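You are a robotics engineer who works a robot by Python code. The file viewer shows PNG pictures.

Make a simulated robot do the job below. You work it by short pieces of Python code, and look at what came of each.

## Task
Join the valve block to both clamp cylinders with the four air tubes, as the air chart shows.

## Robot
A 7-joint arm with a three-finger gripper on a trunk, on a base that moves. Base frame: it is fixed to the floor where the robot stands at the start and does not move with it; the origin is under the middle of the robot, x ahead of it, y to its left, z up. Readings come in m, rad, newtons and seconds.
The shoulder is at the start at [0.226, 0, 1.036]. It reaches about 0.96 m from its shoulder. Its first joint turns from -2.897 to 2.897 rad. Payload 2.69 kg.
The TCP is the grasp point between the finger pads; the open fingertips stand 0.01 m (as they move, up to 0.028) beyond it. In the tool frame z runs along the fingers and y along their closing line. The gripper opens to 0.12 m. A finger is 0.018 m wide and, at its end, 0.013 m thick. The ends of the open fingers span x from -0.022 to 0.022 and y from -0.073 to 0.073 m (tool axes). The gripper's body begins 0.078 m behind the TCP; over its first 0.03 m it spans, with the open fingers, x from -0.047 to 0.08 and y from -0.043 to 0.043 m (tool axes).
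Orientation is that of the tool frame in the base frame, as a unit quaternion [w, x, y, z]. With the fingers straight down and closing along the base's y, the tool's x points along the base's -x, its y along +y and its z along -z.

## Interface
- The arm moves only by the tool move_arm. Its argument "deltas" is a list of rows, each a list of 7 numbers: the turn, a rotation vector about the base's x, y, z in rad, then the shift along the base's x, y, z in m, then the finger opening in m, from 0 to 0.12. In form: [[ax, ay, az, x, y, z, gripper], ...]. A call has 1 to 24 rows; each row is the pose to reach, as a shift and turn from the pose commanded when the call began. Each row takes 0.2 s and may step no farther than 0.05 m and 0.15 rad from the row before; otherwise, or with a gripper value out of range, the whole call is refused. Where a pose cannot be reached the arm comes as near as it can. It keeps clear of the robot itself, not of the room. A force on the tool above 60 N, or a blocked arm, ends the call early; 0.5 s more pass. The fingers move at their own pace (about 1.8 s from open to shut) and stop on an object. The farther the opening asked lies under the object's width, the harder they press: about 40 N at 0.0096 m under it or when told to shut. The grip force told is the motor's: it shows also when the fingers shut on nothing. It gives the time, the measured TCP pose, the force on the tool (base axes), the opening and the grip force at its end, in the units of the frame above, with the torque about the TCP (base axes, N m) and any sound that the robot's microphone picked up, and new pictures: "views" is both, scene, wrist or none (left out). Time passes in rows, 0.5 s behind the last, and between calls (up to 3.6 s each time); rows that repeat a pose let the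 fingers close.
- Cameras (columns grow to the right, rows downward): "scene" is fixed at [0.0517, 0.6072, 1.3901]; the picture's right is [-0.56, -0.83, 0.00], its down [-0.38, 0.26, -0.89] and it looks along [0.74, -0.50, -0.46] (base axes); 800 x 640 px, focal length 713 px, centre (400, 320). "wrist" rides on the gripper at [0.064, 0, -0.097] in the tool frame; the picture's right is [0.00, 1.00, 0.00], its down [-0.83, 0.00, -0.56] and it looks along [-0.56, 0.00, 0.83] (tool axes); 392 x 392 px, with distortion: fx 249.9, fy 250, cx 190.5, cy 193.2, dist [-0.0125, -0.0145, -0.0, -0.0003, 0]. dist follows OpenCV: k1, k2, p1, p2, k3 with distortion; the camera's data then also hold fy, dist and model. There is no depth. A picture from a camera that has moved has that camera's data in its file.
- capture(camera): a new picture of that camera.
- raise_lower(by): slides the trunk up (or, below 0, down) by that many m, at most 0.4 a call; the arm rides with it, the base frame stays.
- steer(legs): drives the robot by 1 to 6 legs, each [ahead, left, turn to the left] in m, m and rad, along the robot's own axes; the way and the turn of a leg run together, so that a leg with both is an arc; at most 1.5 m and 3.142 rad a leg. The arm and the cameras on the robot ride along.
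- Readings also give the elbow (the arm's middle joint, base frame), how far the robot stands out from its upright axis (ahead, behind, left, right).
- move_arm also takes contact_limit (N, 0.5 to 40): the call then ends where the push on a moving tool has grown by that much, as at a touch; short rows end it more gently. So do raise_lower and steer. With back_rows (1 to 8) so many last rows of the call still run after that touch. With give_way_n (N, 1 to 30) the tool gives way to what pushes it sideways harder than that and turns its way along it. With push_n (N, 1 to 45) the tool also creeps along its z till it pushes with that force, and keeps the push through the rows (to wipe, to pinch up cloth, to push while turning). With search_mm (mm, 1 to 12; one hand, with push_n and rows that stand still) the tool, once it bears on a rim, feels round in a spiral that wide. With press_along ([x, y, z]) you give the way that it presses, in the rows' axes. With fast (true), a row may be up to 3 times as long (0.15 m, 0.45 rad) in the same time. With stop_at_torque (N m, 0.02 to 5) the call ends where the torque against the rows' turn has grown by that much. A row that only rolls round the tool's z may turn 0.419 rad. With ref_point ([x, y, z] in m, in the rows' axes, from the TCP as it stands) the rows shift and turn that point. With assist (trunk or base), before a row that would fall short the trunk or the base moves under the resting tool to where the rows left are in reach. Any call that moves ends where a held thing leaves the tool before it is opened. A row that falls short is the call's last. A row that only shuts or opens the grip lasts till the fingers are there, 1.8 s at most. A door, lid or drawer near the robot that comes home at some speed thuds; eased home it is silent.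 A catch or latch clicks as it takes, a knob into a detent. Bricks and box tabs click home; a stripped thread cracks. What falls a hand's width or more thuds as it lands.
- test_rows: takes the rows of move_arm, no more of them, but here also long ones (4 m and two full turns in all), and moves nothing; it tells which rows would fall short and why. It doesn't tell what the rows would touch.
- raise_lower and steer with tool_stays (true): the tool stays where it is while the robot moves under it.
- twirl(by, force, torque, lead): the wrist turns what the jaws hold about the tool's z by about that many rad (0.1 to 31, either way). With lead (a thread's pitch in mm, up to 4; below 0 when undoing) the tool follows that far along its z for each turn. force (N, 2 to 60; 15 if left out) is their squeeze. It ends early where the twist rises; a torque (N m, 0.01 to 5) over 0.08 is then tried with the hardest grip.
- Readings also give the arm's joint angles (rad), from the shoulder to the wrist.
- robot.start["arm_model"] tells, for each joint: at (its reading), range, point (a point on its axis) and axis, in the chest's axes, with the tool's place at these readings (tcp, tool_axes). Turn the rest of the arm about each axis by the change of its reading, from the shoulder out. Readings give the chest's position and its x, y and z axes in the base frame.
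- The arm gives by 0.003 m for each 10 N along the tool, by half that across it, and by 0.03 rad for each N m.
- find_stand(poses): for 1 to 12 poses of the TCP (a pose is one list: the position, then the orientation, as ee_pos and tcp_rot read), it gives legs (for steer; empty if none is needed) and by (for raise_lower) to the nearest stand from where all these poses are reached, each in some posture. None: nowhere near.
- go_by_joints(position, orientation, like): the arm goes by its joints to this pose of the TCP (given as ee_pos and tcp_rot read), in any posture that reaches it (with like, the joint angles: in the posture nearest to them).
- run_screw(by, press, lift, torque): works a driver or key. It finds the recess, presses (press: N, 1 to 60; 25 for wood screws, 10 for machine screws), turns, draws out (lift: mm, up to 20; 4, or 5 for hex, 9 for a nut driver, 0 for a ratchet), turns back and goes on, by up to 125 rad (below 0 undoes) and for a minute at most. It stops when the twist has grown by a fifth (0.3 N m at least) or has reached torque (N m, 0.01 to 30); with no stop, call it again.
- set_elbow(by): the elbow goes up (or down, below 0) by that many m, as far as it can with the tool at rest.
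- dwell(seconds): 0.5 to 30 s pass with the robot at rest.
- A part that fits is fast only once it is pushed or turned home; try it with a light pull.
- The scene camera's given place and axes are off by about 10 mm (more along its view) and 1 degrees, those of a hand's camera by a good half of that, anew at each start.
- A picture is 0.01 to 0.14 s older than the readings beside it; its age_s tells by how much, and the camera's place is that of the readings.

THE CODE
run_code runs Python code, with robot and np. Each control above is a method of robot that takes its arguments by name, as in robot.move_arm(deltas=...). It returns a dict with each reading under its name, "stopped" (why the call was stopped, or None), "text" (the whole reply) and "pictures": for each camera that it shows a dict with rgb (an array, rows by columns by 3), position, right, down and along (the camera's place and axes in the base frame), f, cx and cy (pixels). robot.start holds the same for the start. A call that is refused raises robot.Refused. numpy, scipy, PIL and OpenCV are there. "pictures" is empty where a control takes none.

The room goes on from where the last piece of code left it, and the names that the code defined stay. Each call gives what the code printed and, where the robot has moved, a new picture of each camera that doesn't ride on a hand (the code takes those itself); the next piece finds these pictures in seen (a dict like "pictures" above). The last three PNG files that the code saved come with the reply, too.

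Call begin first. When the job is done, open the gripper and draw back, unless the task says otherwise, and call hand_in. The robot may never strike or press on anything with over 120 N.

Request:
begin()

```text
The code runs in /workdir/runs/start0.
clock: 0.0
ee_pos: [0.5799, -0.2445, 1.0011]
tcp_rot: [0.0, 0.0, 1.0, -0.001]
contact_force: [0.3, -0.2, 0.2]
torque: [-0.02, 0.01, -0.06]
width: 0.1197
finger_force: 0.1
joint angles: [1.555, 1.702, -1.131, 1.906, -1.286, 1.936, -2.709]
elbow: [0.2647, -0.3554, 1.0952]
trunk travel left (down, up): [-0.613, 0.0]
robot x, y, heading: [0.0027, -0.0001, -0.002]
stands out: [0.628, 0.306, 0.306, 0.421]
chest position: [0.1252, -0.001, 1.0365]
chest axes: [[1.0, 0.0, 0.0], [0.0, 1.0, 0.0], [0.0, 0.0, 1.0]]
at 0 s; pictures: scene
```

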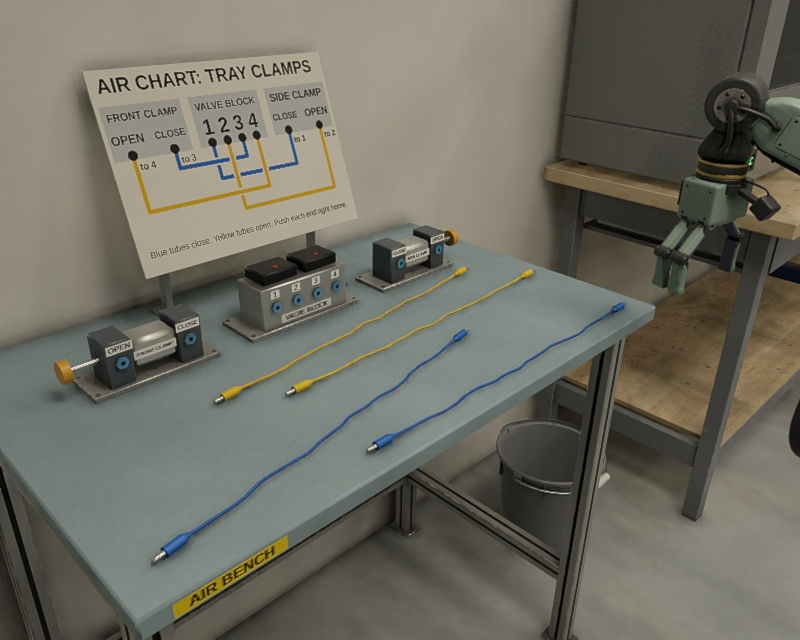

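```python
import numpy as np, cv2
from PIL import Image
s=robot.start
for k,v in s.items():
    if k not in('pictures',): print(k, v)
for k,p in s['pictures'].items():
    print(k,{a:b for a,b in p.items() if a!='rgb'})
im=s['pictures']['scene']['rgb']
Image.fromarray(im[30:430,30:480]).resize((1350,1200),Image.LANCZOS).save('a.png')
r=robot.capture(camera='wrist')
print(r['text'])
p=r['pictures']['wrist']
print({a:b for a,b in p.items() if a!='rgb'})
Image.fromarray(p['rgb']).resize((784,784)).save('b.png')
```

```text
stopped None
text clock: 0.0
ee_pos: [0.5799, -0.2445, 1.0011]
tcp_rot: [0.0, 0.0, 1.0, -0.001]
contact_force: [0.3, -0.2, 0.2]
torque: [-0.02, 0.01, -0.06]
width: 0.1197
finger_force: 0.1
joint angles: [1.555, 1.702, -1.131, 1.906, -1.286, 1.936, -2.709]
elbow: [0.2647, -0.3554, 1.0952]
trunk travel left (down, up): [-0.613, 0.0]
robot x, y, heading: [0.0027, -0.0001, -0.002]
stands out: [0.628, 0.306, 0.306, 0.421]
chest position: [0.1252, -0.001, 1.0365]
chest axes: [[1.0, 0.0, 0.0], [0.0, 1.0, 0.0], [0.0, 0.0, 1.0]]
clock 0.0
ee_pos [0.5799, -0.2445, 1.0011]
tcp_rot [0.0, 0.0, 1.0, -0.001]
contact_force [0.3, -0.2, 0.2]
torque [-0.02, 0.01, -0.06]
width 0.1197
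finger_force 0.1
joint angles [1.555, 1.702, -1.131, 1.906, -1.286, 1.936, -2.709]
elbow [0.2647, -0.3554, 1.0952]
trunk travel left (down, up) [-0.613, 0.0]
robot x, y, heading [0.0027, -0.0001, -0.002]
stands out [0.628, 0.306, 0.306, 0.421]
chest position [0.1252, -0.001, 1.0365]
chest axes [[1.0, 0.0, 0.0], [0.0, 1.0, 0.0], [0.0, 0.0, 1.0]]
arm_model {'at': [1.55544, 1.70117, -1.13045, 1.90625, -1.28683, 1.93505, -2.70893], 'range': [[-2.86234, 2.86234], [-1.15192, 2.16421], [-2.56563, 2.56563], [0.03491, 2.56563], [-2.86234, 2.86234], [-2.00713, 2.00713], [-3.00197, 3.00197]], 'point': [[0.1, 0.0, 0.1], [0.1, 0.0, 0.0], [0.1017, -0.1071, 0.014], [0.1374, -0.3545, 0.0617], [0.2461, -0.3415, 0.112], [0.4537, -0.2456, 0.1992], [0.4537, -0.2456, 0.1292]], 'axis': [[0.0, 0.0, -1.0], [-0.9999, -0.0154, 0.0], [0.0153, -0.9914, 0.13], [-0.4281, 0.111, 0.8969], [0.8482, 0.3919, 0.3563], [-0.4194, 0.9078, -0.0001], [0.0, -0.0001, -1.0]], 'slides': [False, False, False, False, False, False, False], 'tcp': [0.4537, -0.2456, -0.0362], 'tool_axes': [[-1.0, 0.0, 0.0], [0.0, 1.0, -0.0001], [0.0, -0.0001, -1.0]]}
scene {'position': array([0.0517, 0.6072, 1.3901]), 'right': array([-0.5603, -0.8283,  0.    ]), 'down': array([-0.3782,  0.2558, -0.8897]), 'along': array([ 0.7369, -0.4985, -0.4566]), 'f': 713.3, 'cx': 400.0, 'cy': 320.0, 'age_s': 0.027}
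wrist {'position': array([ 0.5158, -0.2465,  1.0977]), 'right': array([-5.4e-03,  1.0e+00, -3.0e-04]), 'down': array([0.831 , 0.0047, 0.5563]), 'along': array([ 0.5563,  0.0027, -0.831 ]), 'f': 249.9, 'cx': 190.5, 'cy': 193.2, 'fy': 250.0, 'dist': array([-0.0125, -0.0145, -0.    , -0.0003,  0.    ]), 'model': 'radial', 'age_s': 0.024}
taken
{'position': array([ 0.5158, -0.2465,  1.0977]), 'right': array([-5.4e-03,  1.0e+00, -3.0e-04]), 'down': array([0.831 , 0.0047, 0.5563]), 'along': array([ 0.5563,  0.0027, -0.831 ]), 'f': 249.9, 'cx': 190.5, 'cy': 193.2, 'fy': 250.0, 'dist': array([-0.0125, -0.0145, -0.    , -0.0003,  0.    ]), 'model': 'radial', 'age_s': 0.024}
at 0 s; pictures: a.png, b.png
```

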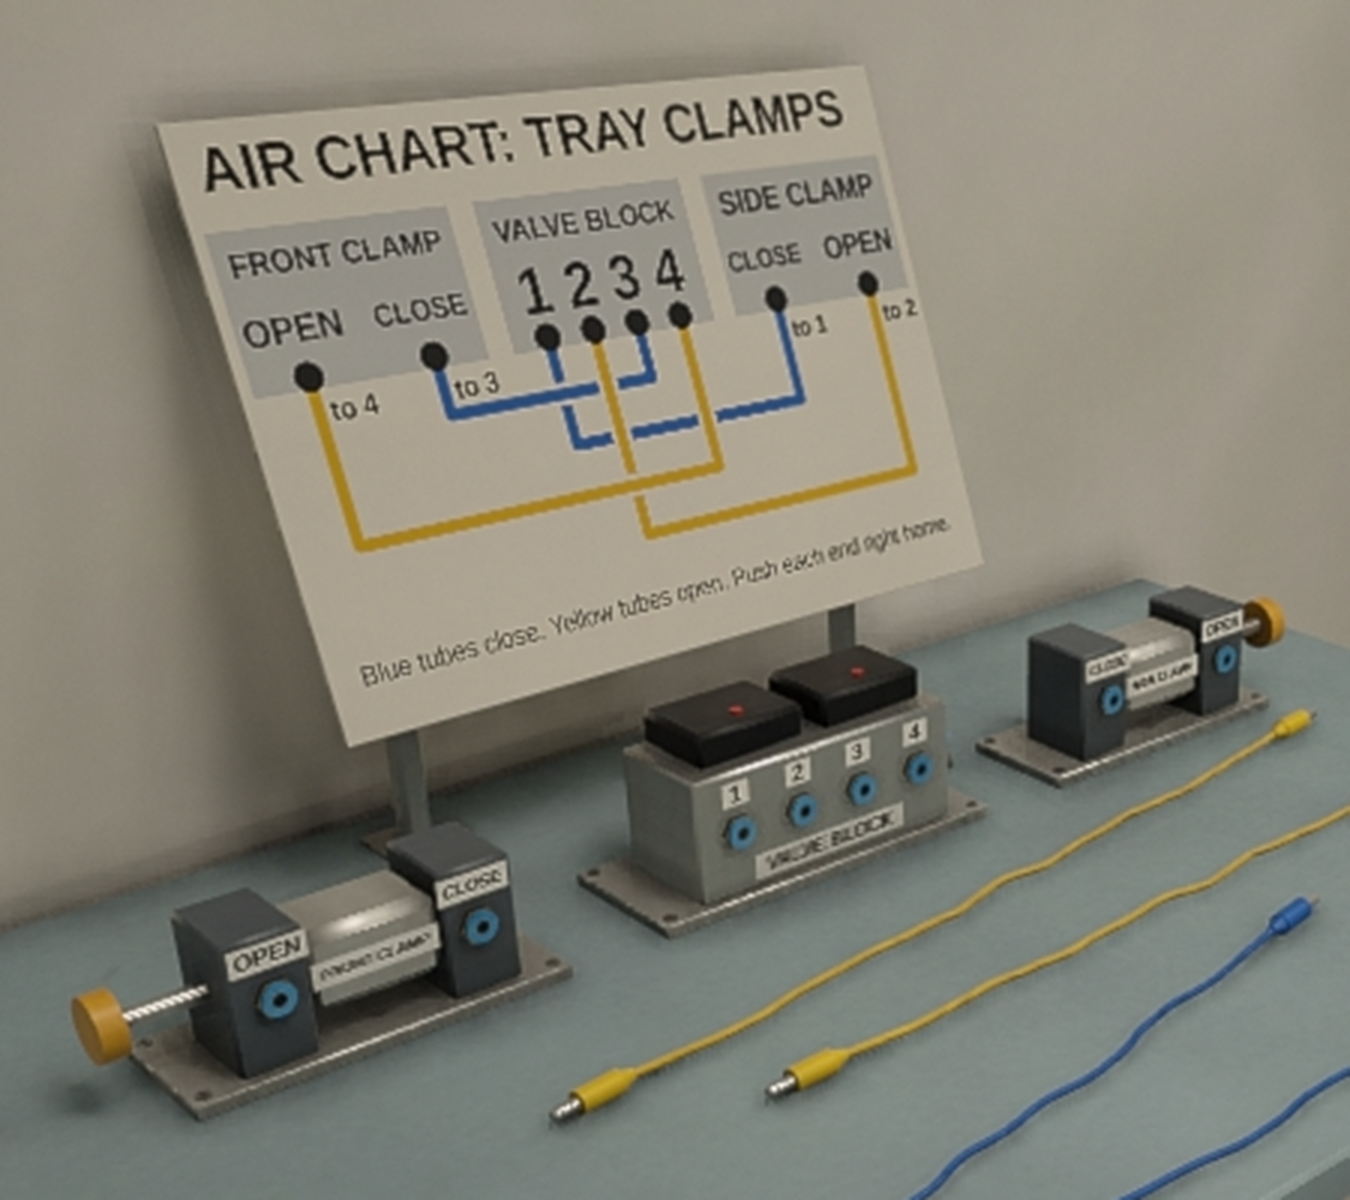

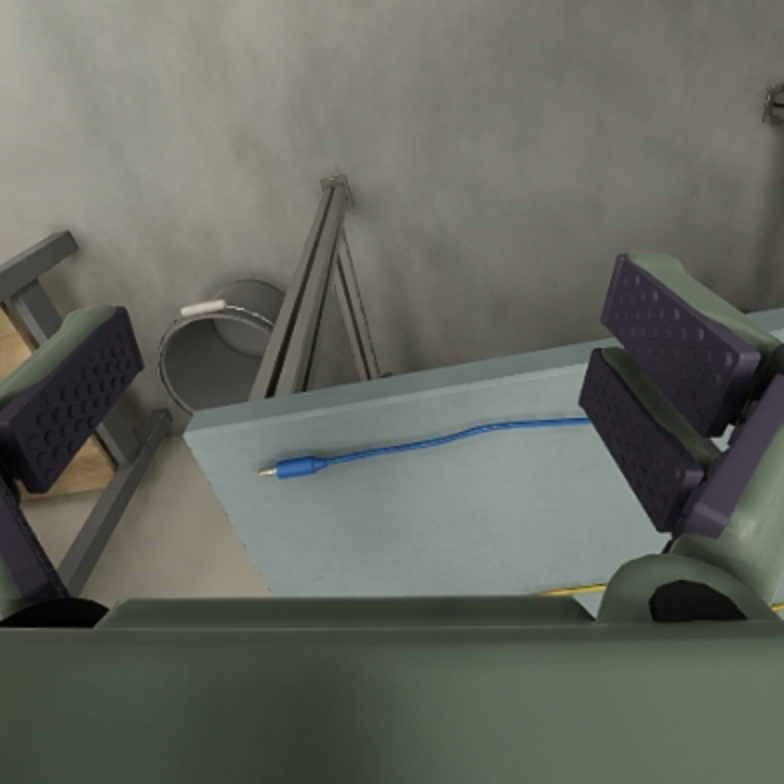

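```python
from scipy.spatial.transform import Rotation as Rot
def ray(p,u,v):
    fx=p['f']; fy=p.get('fy',fx)
    if 'dist' in p:
        K=np.array([[fx,0,p['cx']],[0,fy,p['cy']],[0,0,1.]])
        x,y=cv2.undistortPoints(np.array([[[u,v]]],float),K,np.array(p['dist'],float))[0,0]
    else: x=(u-p['cx'])/fx; y=(v-p['cy'])/fy
    d=x*np.array(p['right'])+y*np.array(p['down'])+np.array(p['along'])
    return np.array(p['position']),d/np.linalg.norm(d)
def proj(p,X):
    X=np.atleast_2d(X)-p['position']
    c=np.stack([X@p['right'],X@p['down'],X@p['along']],1)
    x=c[:,0]/c[:,2]; y=c[:,1]/c[:,2]
    if 'dist' in p:
        k1,k2,p1,p2,k3=p['dist']; r2=x*x+y*y
        g=1+k1*r2+k2*r2**2+k3*r2**3
        x,y=x*g+2*p1*x*y+p2*(r2+2*x*x), y*g+p1*(r2+2*y*y)+2*p2*x*y
    return np.stack([p['f']*x+p['cx'],p.get('fy',p['f'])*y+p['cy']],1)
def tri(rays):
    A=np.zeros((3,3));b=np.zeros(3)
    for o,d in rays:
        M=np.eye(3)-np.outer(d,d);A+=M;b+=M@o
    X=np.linalg.solve(A,b)
    return X,[np.linalg.norm(np.cross(X-o,d)) for o,d in rays]
def onz(p,u,v,z):
    o,d=ray(p,u,v); return o+d*(z-o[2])/d[2]
S0=s['pictures']['scene']; W0=p
print(tri([ray(S0,618,307),ray(W0,148,234)]))
print(tri([ray(S0,655,307),ray(W0,92,216)]))
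X,_=tri([ray(S0,618,307),ray(W0,148,234)])
z=X[2]
for n,uv in dict(b2R=(618,307),b2L=(383,441),b1R=(460,335),b1L=(176,544),y2R=(527,273),y2L=(301,387),y1R=(460,271),y1L=(231,394),cornerR=(655,307),cornerL=(140,622),back=(412,223),vbl=(253,341),vbr=(358,299),fcl=(96,402),fcr=(220,352),scl=(383,291),scr=(453,264)).items():
    print(n,onz(S0,*uv,z).round(3))
```

```text
(array([ 0.73762918, -0.29962948,  0.86171126]), [np.float64(0.0006560539528586572), np.float64(0.000656053952858783)])
(array([ 0.71615459, -0.37015743,  0.85154419]), [np.float64(0.00012969679396432118), np.float64(0.00012969679396409426)])
b2R [ 0.739 -0.3    0.862]
b2L [0.648 0.229 0.862]
b1R [ 0.81  -0.018  0.862]
b1L [0.622 0.494 0.862]
y2R [ 0.931 -0.273  0.862]
y2L [0.814 0.256 0.862]
y1R [ 1.008 -0.175  0.862]
y1L [0.851 0.342 0.862]
cornerR [ 0.704 -0.352  0.862]
cornerL [0.547 0.551 0.862]
back [ 1.278 -0.254  0.862]
vbl [0.972 0.257 0.862]
vbr [1.011 0.046 0.862]
fcl [0.933 0.497 0.862]
fcr [0.968 0.311 0.862]
scl [ 1.014 -0.008  0.862]
scr [ 1.042 -0.185  0.862]
at 0 s; pictures: none, as the robot has not moved
```

```python
from scipy.optimize import least_squares
AM=s['arm_model']
at=np.array(AM['at']);rng_=np.array(AM['range']);pts=np.array(AM['point']);axs=np.array(AM['axis'])
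axs=axs/np.linalg.norm(axs,axis=1)[:,None]
def fk(q,allp=False):
    R=np.eye(3);t=np.zeros(3);P=[]
    for i in range(7):
        P.append(R@pts[i]+t)
        Ri=Rot.from_rotvec(axs[i]*(q[i]-at[i])).as_matrix()
        ti=pts[i]-Ri@pts[i]
        t=R@ti+t;R=R@Ri
    pos=R@np.array(AM['tcp'])+t; Rt=R@np.array(AM['tool_axes']).T
    return (pos,Rt,np.array(P)) if allp else (pos,Rt)
R0=np.array([[-1,0,0],[0,1,0],[0,0,-1.]])
def Rz(a): return Rot.from_rotvec([0,0,a]).as_matrix()
def Ry(a): return Rot.from_rotvec([0,a,0]).as_matrix()
def ik(pos,R,q0,w=0.003):
    def f(q):
        p_,R_=fk(q)
        return np.r_[p_-pos,0.3*Rot.from_matrix(R_@R.T).as_rotvec(),w*(q-q0)]
    r=least_squares(f,np.clip(q0,rng_[:,0]+1e-3,rng_[:,1]-1e-3),bounds=(rng_[:,0],rng_[:,1]))
    return r.x,np.linalg.norm(r.fun[:6])
print(fk(np.zeros(7),True))
rs=np.random.RandomState(0)
for tgt in ([0.65,0,-0.15],[0.45,0,-0.16],[0.45,-0.25,0.0]):
    print(tgt)
    out=[]
    for i in range(25):
        q,e=ik(np.array(tgt),R0,rs.uniform(rng_[:,0],rng_[:,1]),1e-4)
        if e<1e-3: out.append(q)
    for q in sorted(out,key=lambda q:q[0]): print(q.round(2),fk(q,True)[2][3].round(2))
```

```text
(array([ 1.00046127e-01,  6.52868380e-05, -9.55403158e-01]), array([[-9.99999966e-01,  2.25500383e-04,  1.32197596e-04],
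       [ 2.25509307e-04,  9.99999977e-01,  6.75070634e-05],
       [-1.32182369e-04,  6.75368728e-05, -9.99999994e-01]]), array([[ 1.00000000e-01,  0.00000000e+00,  1.00000000e-01],
       [ 1.00000000e-01,  0.00000000e+00,  0.00000000e+00],
       [ 9.99559344e-02,  5.04871230e-05, -1.08024513e-01],
       [ 1.35213463e-01,  1.94627773e-05, -3.60043254e-01],
       [ 1.00006911e-01,  2.28945415e-06, -4.75261649e-01],
       [ 1.00017941e-01,  3.92099817e-05, -7.20003162e-01],
       [ 1.00024258e-01,  3.75811704e-05, -7.90003162e-01]]))
[0.65, 0, -0.15]
[-0.76  1.5   1.28  1.58 -1.5  -1.86 -0.8 ] [ 0.38  0.22 -0.01]
[-0.72  1.4   1.17  1.58 -1.39 -1.97 -0.79] [ 0.39  0.21 -0.05]
[-0.72  2.16  1.99  1.58  0.94  1.22  2.52] [0.35 0.18 0.19]
[-0.71  1.37  1.14  1.58 -1.36 -2.   -0.78] [ 0.39  0.21 -0.06]
[-0.71  1.37  1.14  1.58 -1.36 -2.   -0.78] [ 0.39  0.21 -0.06]
[-0.71  1.37  1.14  1.58 -1.36 -2.   -0.78] [ 0.39  0.21 -0.06]
[-0.71  1.36  1.13  1.58 -1.35 -2.01 -0.78] [ 0.39  0.21 -0.06]
[-0.71  1.36  1.13  1.58  1.8   2.01  2.36] [ 0.39  0.21 -0.06]
[-0.71  1.36  1.13  1.58  1.8   2.01  2.36] [ 0.39  0.21 -0.06]
[ 0.71  1.36 -1.13  1.58  1.35 -2.01  0.78] [ 0.39 -0.21 -0.06]
[ 0.78  1.98 -1.76  1.58 -1.16  1.39 -2.42] [ 0.36 -0.21  0.14]
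[0.45, 0, -0.16]
[-1.2   2.1   1.56  2.3   1.16  1.23  2.12] [0.24 0.28 0.18]
[-1.2   2.08  1.56  2.3  -1.98 -1.25 -1.03] [0.25 0.28 0.18]
[-1.2   2.16  1.59  2.3   1.12  1.17  2.14] [0.24 0.27 0.2 ]
[-1.14  1.59  1.35  2.3  -1.74 -1.72 -1.17] [0.28 0.31 0.02]
[-1.13  1.54  1.32  2.3   1.43  1.77  1.96] [ 0.28  0.31 -0.  ]
[-1.06  1.32  1.21  2.3  -1.62 -2.   -1.2 ] [ 0.3   0.29 -0.08]
[-1.06  1.32  1.21  2.3  -1.62 -2.01 -1.2 ] [ 0.3   0.29 -0.08]
[-1.06  1.32  1.21  2.3   1.52  2.01  1.94] [ 0.3   0.29 -0.08]
[ 1.06  1.32 -1.21  2.3  -1.52  2.01 -1.94] [ 0.3  -0.29 -0.08]
[ 1.06  1.32 -1.21  2.3   1.62 -2.01  1.2 ] [ 0.3  -0.29 -0.08]
[ 1.2   2.16 -1.59  2.3  -1.12  1.17 -2.14] [ 0.24 -0.27  0.2 ]
[ 1.21  2.12 -1.57  2.3  -1.15  1.22 -2.12] [ 0.24 -0.27  0.19]
[0.45, -0.25, 0.0]
[-0.47  2.16  1.35  1.85 -2.2  -1.59 -1.45] [0.38 0.1  0.21]
[-0.47  2.16  1.35  1.85 -2.19 -1.6  -1.45] [0.38 0.1  0.21]
[-0.38  1.89  1.18  1.85  1.14  1.84  1.55] [0.43 0.09 0.13]
[-0.36  1.85  1.15  1.85 -1.98 -1.87 -1.61] [0.43 0.09 0.11]
[-0.3   1.74  1.07  1.85  1.24  1.99  1.48] [0.45 0.08 0.08]
[-0.3   1.73  1.06  1.85 -1.89 -2.01 -1.66] [0.45 0.07 0.07]
[-0.3   1.73  1.06  1.85  1.25  2.01  1.48] [0.45 0.07 0.07]
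[ 1.54  1.73 -1.06  1.85 -1.25  2.01 -2.72] [ 0.14 -0.35  0.07]
[ 1.54  1.73 -1.06  1.85  1.89 -2.01  0.42] [ 0.14 -0.35  0.07]
[ 1.54  1.73 -1.06  1.85  1.89 -2.01  0.42] [ 0.14 -0.35  0.07]
[ 1.54  1.73 -1.06  1.85  1.89 -2.01  0.42] [ 0.14 -0.35  0.07]
[ 1.54  1.73 -1.06  1.85  1.89 -2.01  0.42] [ 0.14 -0.35  0.07]
[ 1.71  2.16 -1.35  1.85 -0.94  1.59 -2.93] [ 0.09 -0.3   0.21]
at 0 s; pictures: none, as the robot has not moved
```

```python
def q2R(q): return Rot.from_quat([q[1],q[2],q[3],q[0]]).as_matrix()
def R2q(R):
    x,y,z,w=Rot.from_matrix(R).as_quat(); return [float(w),float(x),float(y),float(z)]
last=dict(s)
def brief(r):
    print('pos',np.round(r['ee_pos'],4),'F',r['contact_force'],'T',r.get('torque'),'w',r['width'],'g',r['finger_force'],'q',np.round(r['joint angles'],2),'stop',r['stopped'],'t',r['clock'])
chest=np.array(s['chest position'])
qt,e=ik(np.array([0.45,-0.1,0.04]),R0,np.array([1.3,2.0,-1.3,2.1,1.9,-1.6,0.7]))
print(qt.round(2),e)
try:
    r=robot.go_by_joints(position=(chest+[0.45,-0.1,0.04]).tolist(),orientation=R2q(R0),like=qt.tolist())
    print(r['text']); last=r
except robot.Refused as ex: print('refused',ex)
```

```text
[ 1.44  2.03 -1.07  1.97  2.2  -1.79  0.72] 1.513341515998717e-05
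clock: 7.0
ee_pos: [0.5752, -0.102, 1.0761]
tcp_rot: [0.001, 0.001, 1.0, 0.0]
contact_force: [0.2, -0.6, -0.4]
torque: [-0.01, 0.0, -0.01]
width: 0.1197
finger_force: 0.0
joint angles: [1.417, 1.983, -1.047, 1.974, 2.175, -1.836, 0.754]
elbow: [0.3056, -0.3152, 1.1988]
trunk travel left (down, up): [-0.613, 0.0]
robot x, y, heading: [0.0027, -0.0001, -0.002]
stands out: [0.626, 0.306, 0.306, 0.39]
chest position: [0.1255, -0.0008, 1.0364]
chest axes: [[1.0, 0.0, 0.0001], [0.0, 1.0, 0.0], [-0.0001, 0.0, 1.0]]
at 7 s; pictures: scene
```

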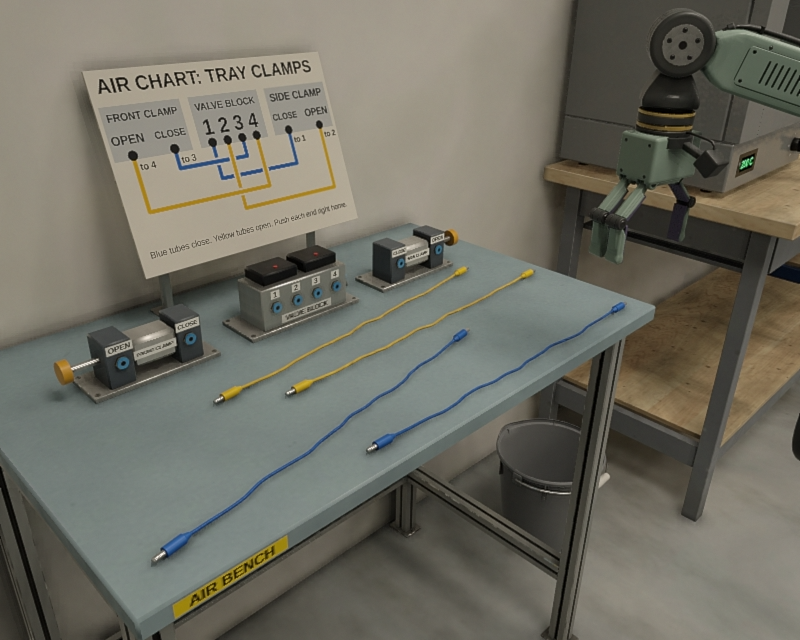

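```python
r=robot.steer(legs=[[0.17,0.0,0.0],[0,0,0.175]])
print(r['text']); last=r
def cap(cam='wrist'):
    r=robot.capture(camera=cam); return r['pictures'][cam]
def show(p,name='a.png',k=3,rot=True,box=None):
    im=p['rgb']
    if box is not None: im=im[box[1]:box[3],box[0]:box[2]]
    im=cv2.resize(im,None,fx=k,fy=k,interpolation=cv2.INTER_CUBIC)
    if rot: im=im[::-1,::-1]
    Image.fromarray(np.ascontiguousarray(im)).save(name)
p=cap(); show(p,k=2)
print(robot.capture(camera='wrist').keys())
```

```text
clock: 9.2
ee_pos: [0.7524, 0.0022, 1.0765]
tcp_rot: [0.001, -0.088, 0.996, 0.0]
contact_force: [0.8, -0.7, 0.1]
torque: [0.03, -0.04, 0.0]
width: 0.1197
finger_force: 0.1
joint angles: [1.417, 1.984, -1.047, 1.974, 2.175, -1.836, 0.756]
elbow: [0.5227, -0.2547, 1.1962]
trunk travel left (down, up): [-0.614, -0.001]
robot x, y, heading: [0.1673, 0.0008, 0.176]
stands out: [0.626, 0.306, 0.306, 0.39]
chest position: [0.2911, 0.0211, 1.0369]
chest axes: [[0.9844, 0.1761, 0.0001], [-0.1761, 0.9844, 0.0003], [-0.0001, -0.0003, 1.0]]
dict_keys(['stopped', 'text', 'taken', 'pictures'])
at 9 s; pictures: scene, a.png
```

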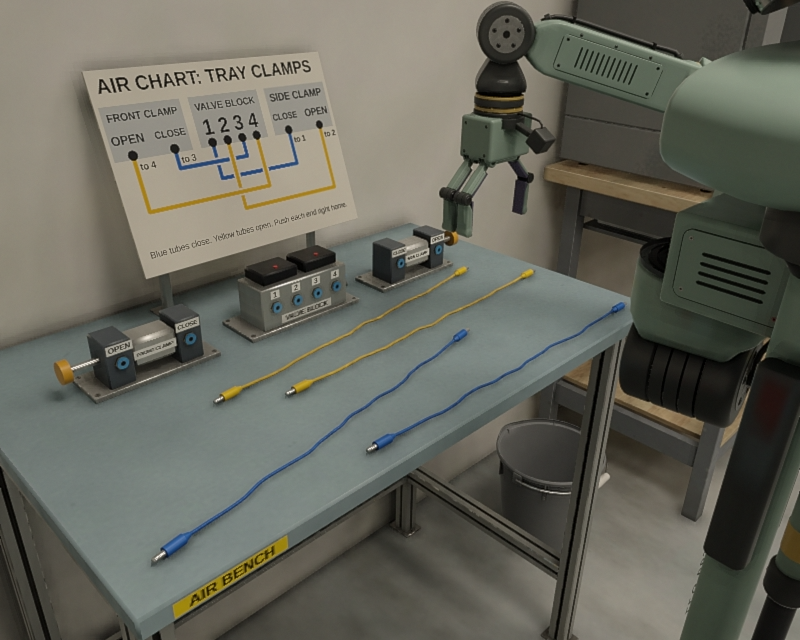

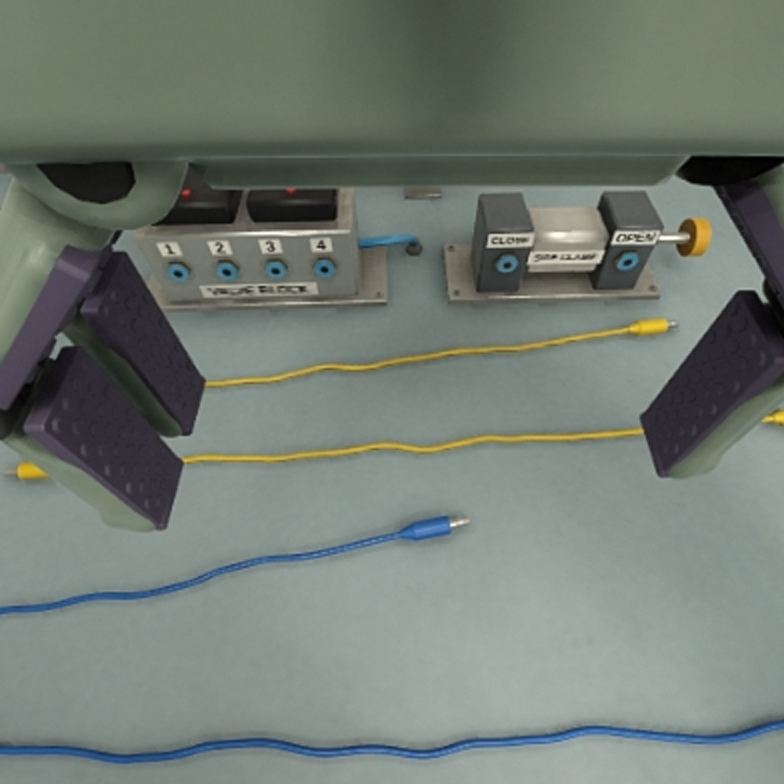

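```python
TH=0.176
RT=Rz(TH)
def B(u,v,z): return RT@np.array([u,v,z])
def Tt(X): return RT.T@np.asarray(X)
def ori(yaw=0,tilt=0,roll=0): # table-frame yaw; tilt>0: fingers point forward
    return RT@Rz(yaw)@Ry(-tilt)@Rot.from_rotvec([roll,0,0]).as_matrix()@R0
G=[0.12]
def cur():
    return np.array(last['ee_pos']),q2R(last['tcp_rot'])
def rep(r=None):
    r=r or last
    R=q2R(r['tcp_rot']); e=Rot.from_matrix(RT.T@R@R0.T).as_euler('ZYX')
    print('T',Tt(r['ee_pos']).round(4),'ypr',e.round(3),'F',Tt(r['contact_force']).round(1),'M',Tt(r['torque']).round(2),'w',r['width'],'g',r['finger_force'],'q',np.round(r['joint angles'],2),'stop',r['stopped'],'t',r['clock'])
    for l in r['text'].split('\n'):
        if not any(l.startswith(k) for k in('clock','ee_pos','tcp_rot','contact_force','torque','width','finger_force','joint angles','elbow','trunk travel','robot x','stands out','chest')): print('   >',l)
def mv(rows,**kw):
    global last
    r=robot.move_arm(deltas=[[float(x) for x in row] for row in rows],**kw); last=r; G[0]=float(rows[-1][6]); return r
def goto(pos,R=None,w=None,step=0.03,astep=0.12,hold=1,quiet=False,**kw):
    w=G[0] if w is None else w
    while True:
        p0,Rc=cur(); Rt=Rc if R is None else R
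        d=np.asarray(pos)-p0; a=Rot.from_matrix(Rt@Rc.T).as_rotvec()
        n=int(max(1,np.ceil(np.linalg.norm(d)/step),np.ceil(np.linalg.norm(a)/astep)))
        m=min(n,24-hold)
        rows=[np.r_[a*i/n,d*i/n,w] for i in range(1,m+1)]
        if m==n: rows+= [rows[-1]]*hold
        r=mv(rows,**kw)
        if m==n or r['stopped']: break
    if not quiet or r['stopped']: rep()
    return r
VIEWS=[]
def view(tag=''):
    p=cap(); p['ee']=np.array(last['ee_pos']); p['R']=q2R(last['tcp_rot']); p['tag']=tag; p['w']=last['width']; VIEWS.append(p); return p
def sheet(ps,name='a.png',k=1.5,cols=3):
    ims=[cv2.resize(p['rgb'],None,fx=k,fy=k,interpolation=cv2.INTER_CUBIC)[::-1,::-1] for p in ps]
    while len(ims)%cols: ims.append(np.zeros_like(ims[0]))
    Image.fromarray(np.vstack([np.hstack(ims[i:i+cols]) for i in range(0,len(ims),cols)])).save(name)
view('first')
rep()
goto(B(0.86,-0.03,1.0),ori(0,0.0)); view()
goto(B(0.90,-0.03,0.96),ori(0,0.3)); view()
sheet(VIEWS,k=1.5)
```

```text
T [ 0.7412 -0.1296  1.0765] ypr [ 0.    -0.002 -0.   ] F [ 0.7 -0.8  0.1] M [ 0.02 -0.04  0.  ] w 0.1197 g 0.1 q [ 1.42  1.98 -1.05  1.97  2.17 -1.84  0.76] stop None t 9.2
T [ 0.8584 -0.0313  1.0031] ypr [ 0.    -0.002  0.002] F [ 0.4 -0.4  0.5] M [ 0.04 -0.01  0.01] w 0.1197 g 0.0 q [ 0.97  1.93 -1.33  1.78  1.98 -1.72  0.88] stop None t 11.4
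   > joints allow a turn about the tool's z of: [2.094, -3.84]
T [ 0.9012 -0.0291  0.9582] ypr [-0.001 -0.296 -0.004] F [-0.1  0.  -0.1] M [ 0.   -0.05 -0.02] w 0.1197 g 0.0 q [ 1.03  1.87 -1.38  1.94  1.68 -1.46  0.97] stop None t 12.4
   > joints allow a turn about the tool's z of: [2.094, -3.84]
at 12 s; pictures: scene, a.png
```

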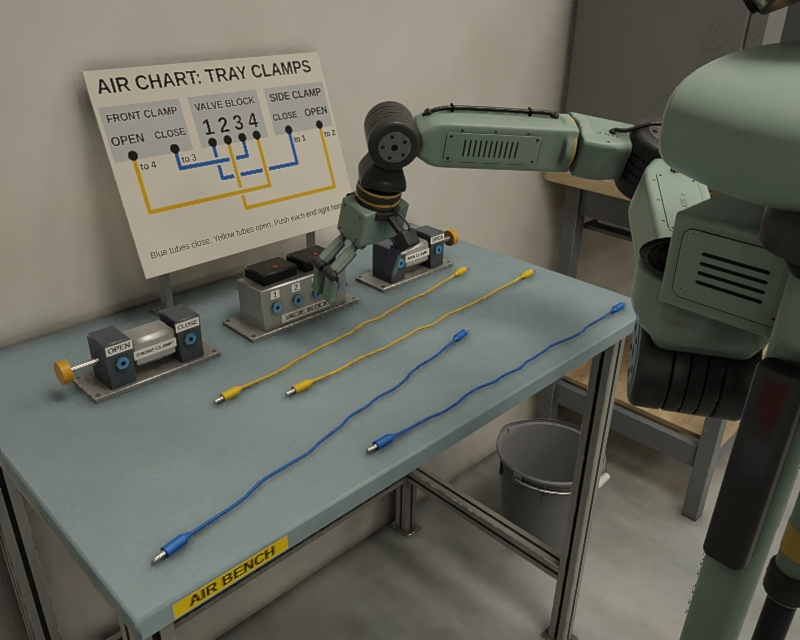

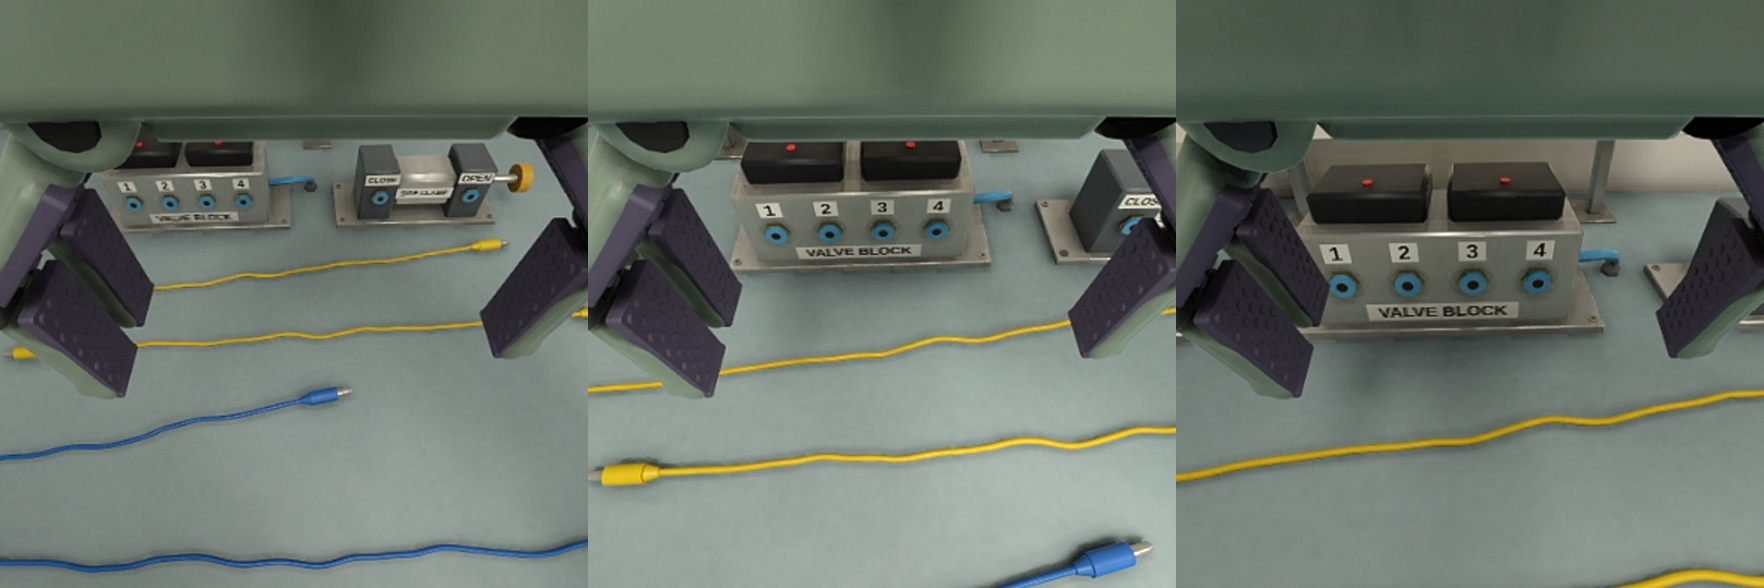

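```python
H=np.array([[ (1176+166,286),]])
def rep(r=None):
    r=r or last
    R=q2R(r['tcp_rot']); e=Rot.from_matrix(RT.T@R@R0.T).as_euler('ZYX')
    print('T',Tt(r['ee_pos']).round(4),'ypr',e.round(3),'F',Tt(r['contact_force']).round(1),'M',Tt(r['torque']).round(2),'w',r['width'],'g',r['finger_force'],'q',np.round(r['joint angles'],2),'stop',r['stopped'],'t',r['clock'])
    for l in r['text'].split('\n'):
        if not any(l.startswith(k) for k in('clock','ee_pos','tcp_rot','contact_force','torque','width','finger_force','joint angles','elbow','trunk travel','robot x','stands out','chest','joints allow')): print('   >',l)
def rr(p,x,y,k=1.5): return ray(p,391.5-x/k+0.0,391.5-y/k)
for a,b,c in [((134,203),(777-588,236),(1342-1176,287)),((243,201),(936-588,231),(1537-1176,283))]:
    X,e=tri([rr(VIEWS[0],*a),rr(VIEWS[1],*b),rr(VIEWS[2],*c)]); print(Tt(X),e)
n0=len(VIEWS)
for (u,v,z,yaw,tilt) in [(0.93,-0.03,0.93,0,0.15),(0.92,-0.10,0.95,0.6,0.2),(0.92,0.04,0.95,-0.6,0.2),(0.88,0.25,0.98,0,0.1),(0.92,0.25,0.94,0,0.25),(0.92,0.18,0.95,0.5,0.2)]:
    goto(B(u,v,z),ori(yaw,tilt),hold=2); view()
sheet(VIEWS[n0:])
```

```text
[0.98341839 0.04991    0.89835796] [np.float64(0.0006782140454436276), np.float64(0.0004915352067395042), np.float64(0.0006780115044740444)]
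[ 0.99005821 -0.06625958  0.89630216] [np.float64(0.0015378113418979033), np.float64(0.00025838125626995905), np.float64(0.0012820091818906238)]
T [ 0.9288 -0.031   0.9293] ypr [-0.003 -0.155 -0.001] F [-0.9 -1.1  0.4] M [0.02 0.03 0.  ] w 0.1197 g 0.1 q [ 0.91  1.83 -1.46  1.75  1.73 -1.53  0.86] stop None t 13.5
   > mean force: [0.47, -0.06, -0.13]
T [ 0.9208 -0.0999  0.9518] ypr [ 0.6   -0.195  0.007] F [ 0.6 -0.1 -0.4] M [-0.03 -0.    0.  ] w 0.1197 g 0.1 q [ 1.08  1.75 -1.35  1.72  1.78 -1.56  0.08] stop None t 15.2
   > mean force: [0.1, -0.39, 0.31]
T [0.9196 0.0402 0.9475] ypr [-0.599 -0.199 -0.   ] F [ 0.4 -0.1 -0.4] M [ 0.04  0.   -0.02] w 0.1197 g 0.1 q [ 0.72  1.9  -1.48  1.74  1.71 -1.61  1.63] stop None t 18.0
   > mean force: [0.11, 0.23, 0.0]
T [0.8805 0.2499 0.9808] ypr [ 0.    -0.104 -0.001] F [ 0.1  0.1 -0.5] M [ 0.    0.01 -0.01] w 0.1197 g 0.0 q [ 0.26  1.9  -1.45  1.52  1.8  -1.68  1.29] stop None t 20.1
   > mean force: [-0.1, 0.79, 0.33]
T [0.9205 0.2496 0.9405] ypr [ 0.001 -0.245  0.   ] F [-1.1  0.3  1. ] M [-0.01 -0.05 -0.01] w 0.1197 g 0.0 q [ 0.27  1.87 -1.54  1.55  1.63 -1.54  1.29] stop None t 20.9
   > mean force: [0.65, 0.72, -0.56]
T [0.9191 0.1801 0.9492] ypr [ 0.502 -0.202  0.001] F [0.7 0.5 0.7] M [-0.04 -0.02 -0.01] w 0.1197 g 0.0 q [ 0.49  1.81 -1.42  1.65  1.69 -1.54  0.69] stop None t 22.5
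   > mean force: [0.23, -0.64, 0.32]
at 22 s; pictures: scene, a.png
```

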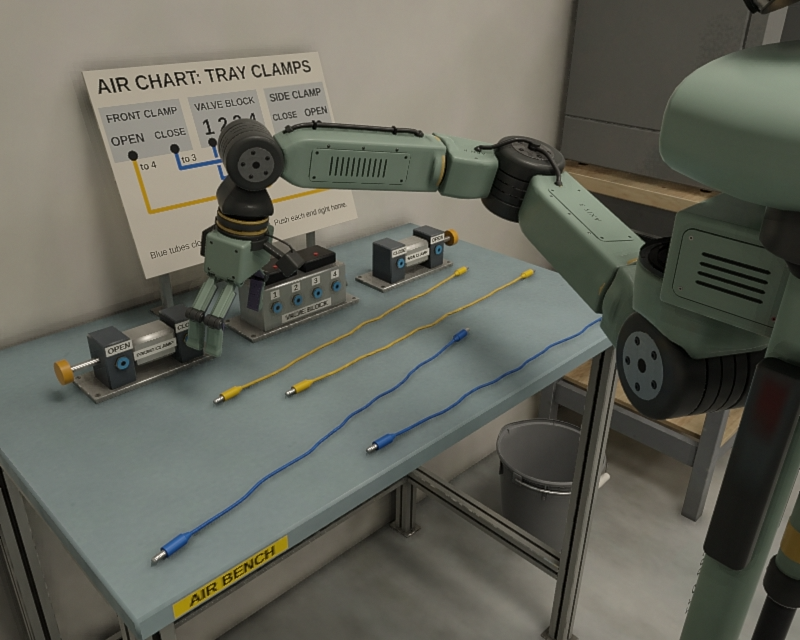

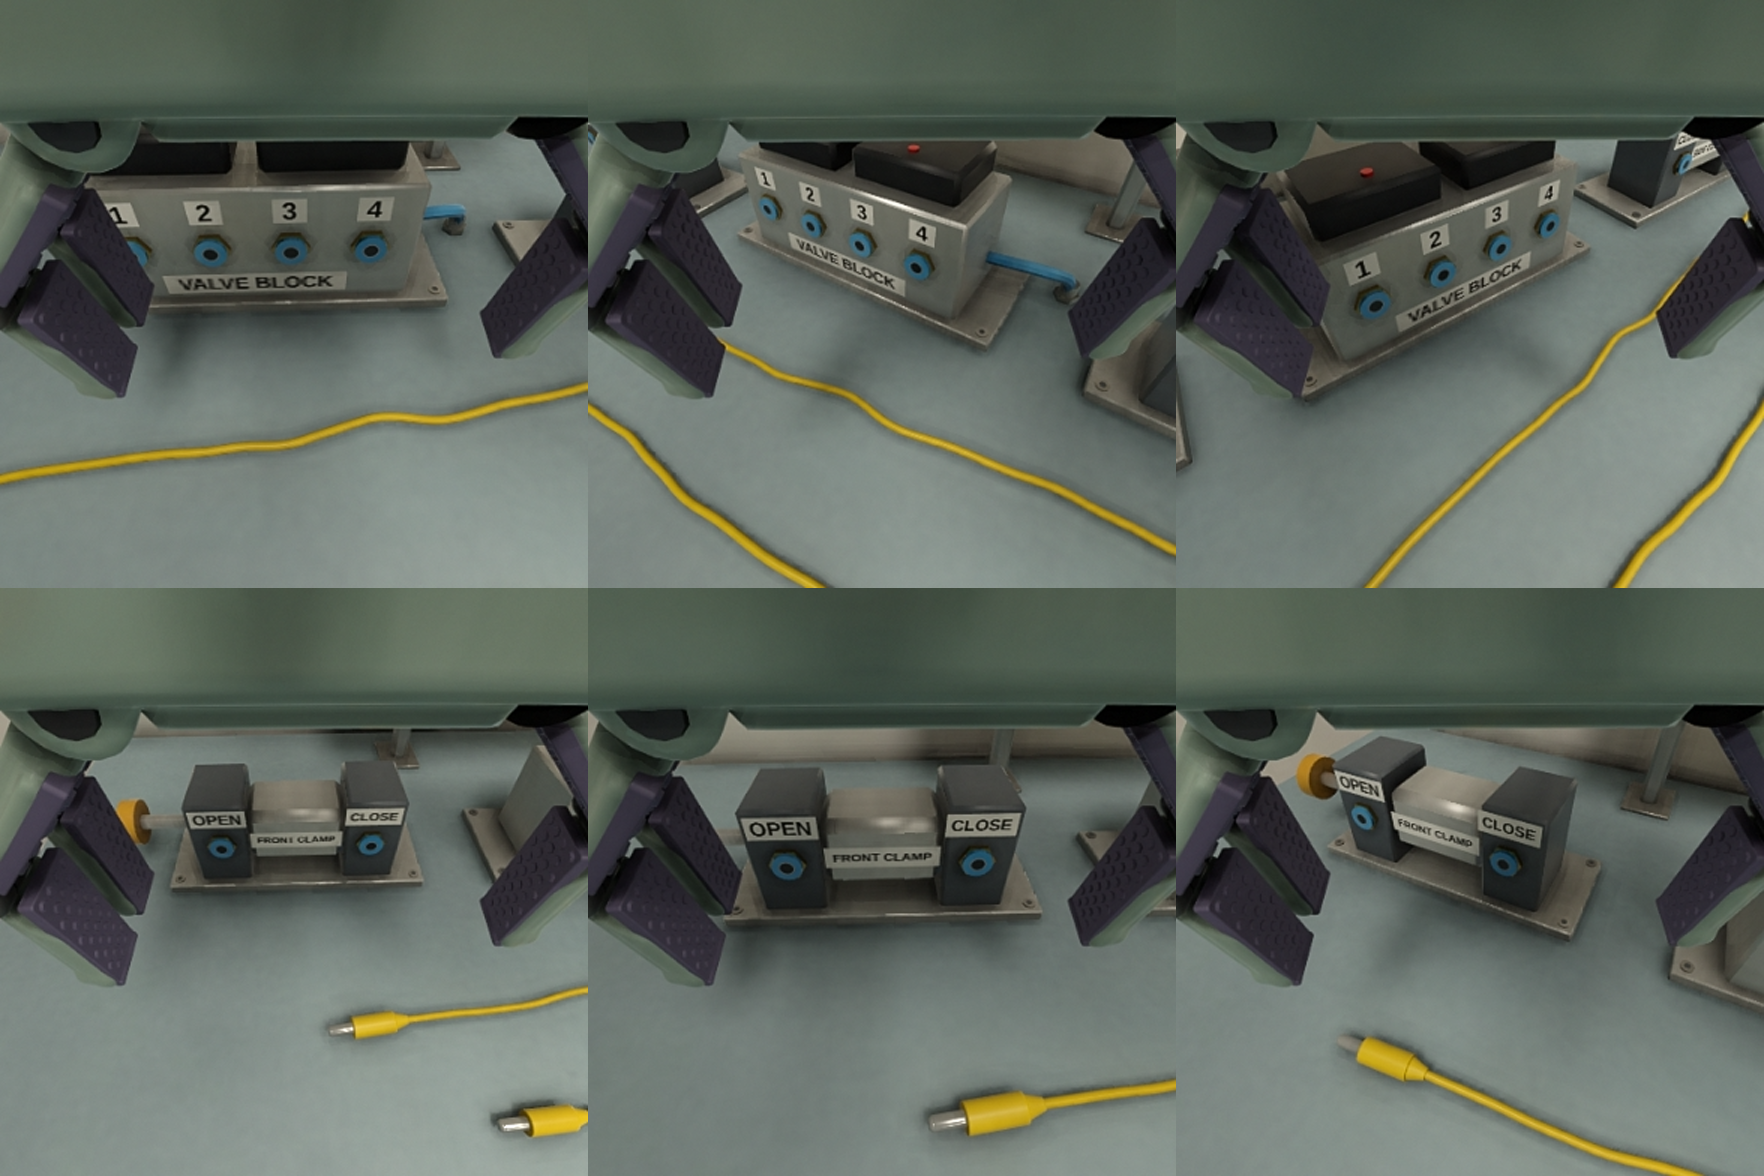

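```python
n0=len(VIEWS)
for (u,v,z,yaw,tilt) in [(0.90,0.30,0.96,-0.5,0.15),(0.86,0.0,1.0,0,0.2),(0.90,-0.19,0.96,-0.5,0.15),(0.925,-0.25,0.935,0,0.2),(0.90,-0.31,0.96,0.5,0.15),(0.87,-0.25,1.02,0,-0.1)]:
    goto(B(u,v,z),ori(yaw,tilt),hold=2,quiet=True); view()
rep()
sheet(VIEWS[n0:])
def detect_ports(p):
    im=p['rgb']; K=4
    big=cv2.resize(im,None,fx=K,fy=K,interpolation=cv2.INTER_CUBIC).astype(float)
    r_,g_,b_=big[...,0],big[...,1],big[...,2]
    c=(g_+b_)/2-r_
    m=((c>0.45*(g_+b_)/2)&(g_>0.66*b_)&(b_>55)&(b_>g_)).astype(np.uint8)
    cs,h=cv2.findContours(m,cv2.RETR_CCOMP,cv2.CHAIN_APPROX_NONE)
    out=[]
    if h is None: return out
    for cn,hh in zip(cs,h[0]):
        if hh[3]<0 and cv2.contourArea(cn)>40*K*K:
            mm=np.zeros(m.shape,np.uint8); cv2.fillConvexPoly(mm,cv2.convexHull(cn),1)
            x,y,w_,h_=cv2.boundingRect(cn)
            if w_>1.8*h_ or h_>1.8*w_: continue
            er=cv2.erode(mm,np.ones((5,5),np.uint8))>0
            val=(g_+b_)/2
            hi=np.median(val[(m>0)&(mm>0)]); lo=np.percentile(val[er],2)
            if lo>0.6*hi: continue
            d=((val<(hi+lo)/2)&er).astype(np.uint8)
            n,lab,st,ce=cv2.connectedComponentsWithStats(d)
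            if n<2: continue
            i=1+np.argmax(st[1:,4])
            out.append(((ce[i][0]+0.5)/K-0.5,(ce[i][1]+0.5)/K-0.5,st[i,4]/K/K,mm.sum()/K/K))
    return out
for p in VIEWS:
    p['det']=detect_ports(p); print(len(p['det']),[tuple(np.round(Tt(onz(p,d[0],d[1],0.897))[:2],3).tolist()) for d in p['det']])
```

```text
T [ 0.8709 -0.2513  1.02  ] ypr [-0.002  0.095 -0.006] F [ 0.3  0.8 -0.2] M [ 0.    0.   -0.04] w 0.1197 g 0.1 q [ 1.18  1.93 -1.4   1.43  1.94 -1.88  0.32] stop None t 33.9
   > mean force: [-0.51, 0.71, 0.1]
0 []
1 [(0.989, -0.067)]
4 [(0.99, -0.067), (0.989, -0.027), (0.987, 0.012), (0.985, 0.05)]
3 [(0.99, -0.064), (0.988, -0.025), (0.987, 0.014)]
3 [(0.989, 0.008), (0.99, -0.03), (0.992, -0.069)]
4 [(0.989, -0.063), (0.988, -0.023), (0.987, 0.016), (0.985, 0.056)]
2 [(0.983, 0.204), (0.98, 0.302)]
2 [(0.984, 0.205), (0.98, 0.302)]
2 [(0.982, 0.299), (0.986, 0.203)]
2 [(0.982, 0.207), (0.979, 0.305)]
2 [(0.99, -0.066), (0.986, 0.012)]
1 [(0.99, -0.213)]
2 [(0.998, -0.314), (0.994, -0.216)]
1 [(0.998, -0.317)]
0 []
at 34 s; pictures: scene, a.png
```

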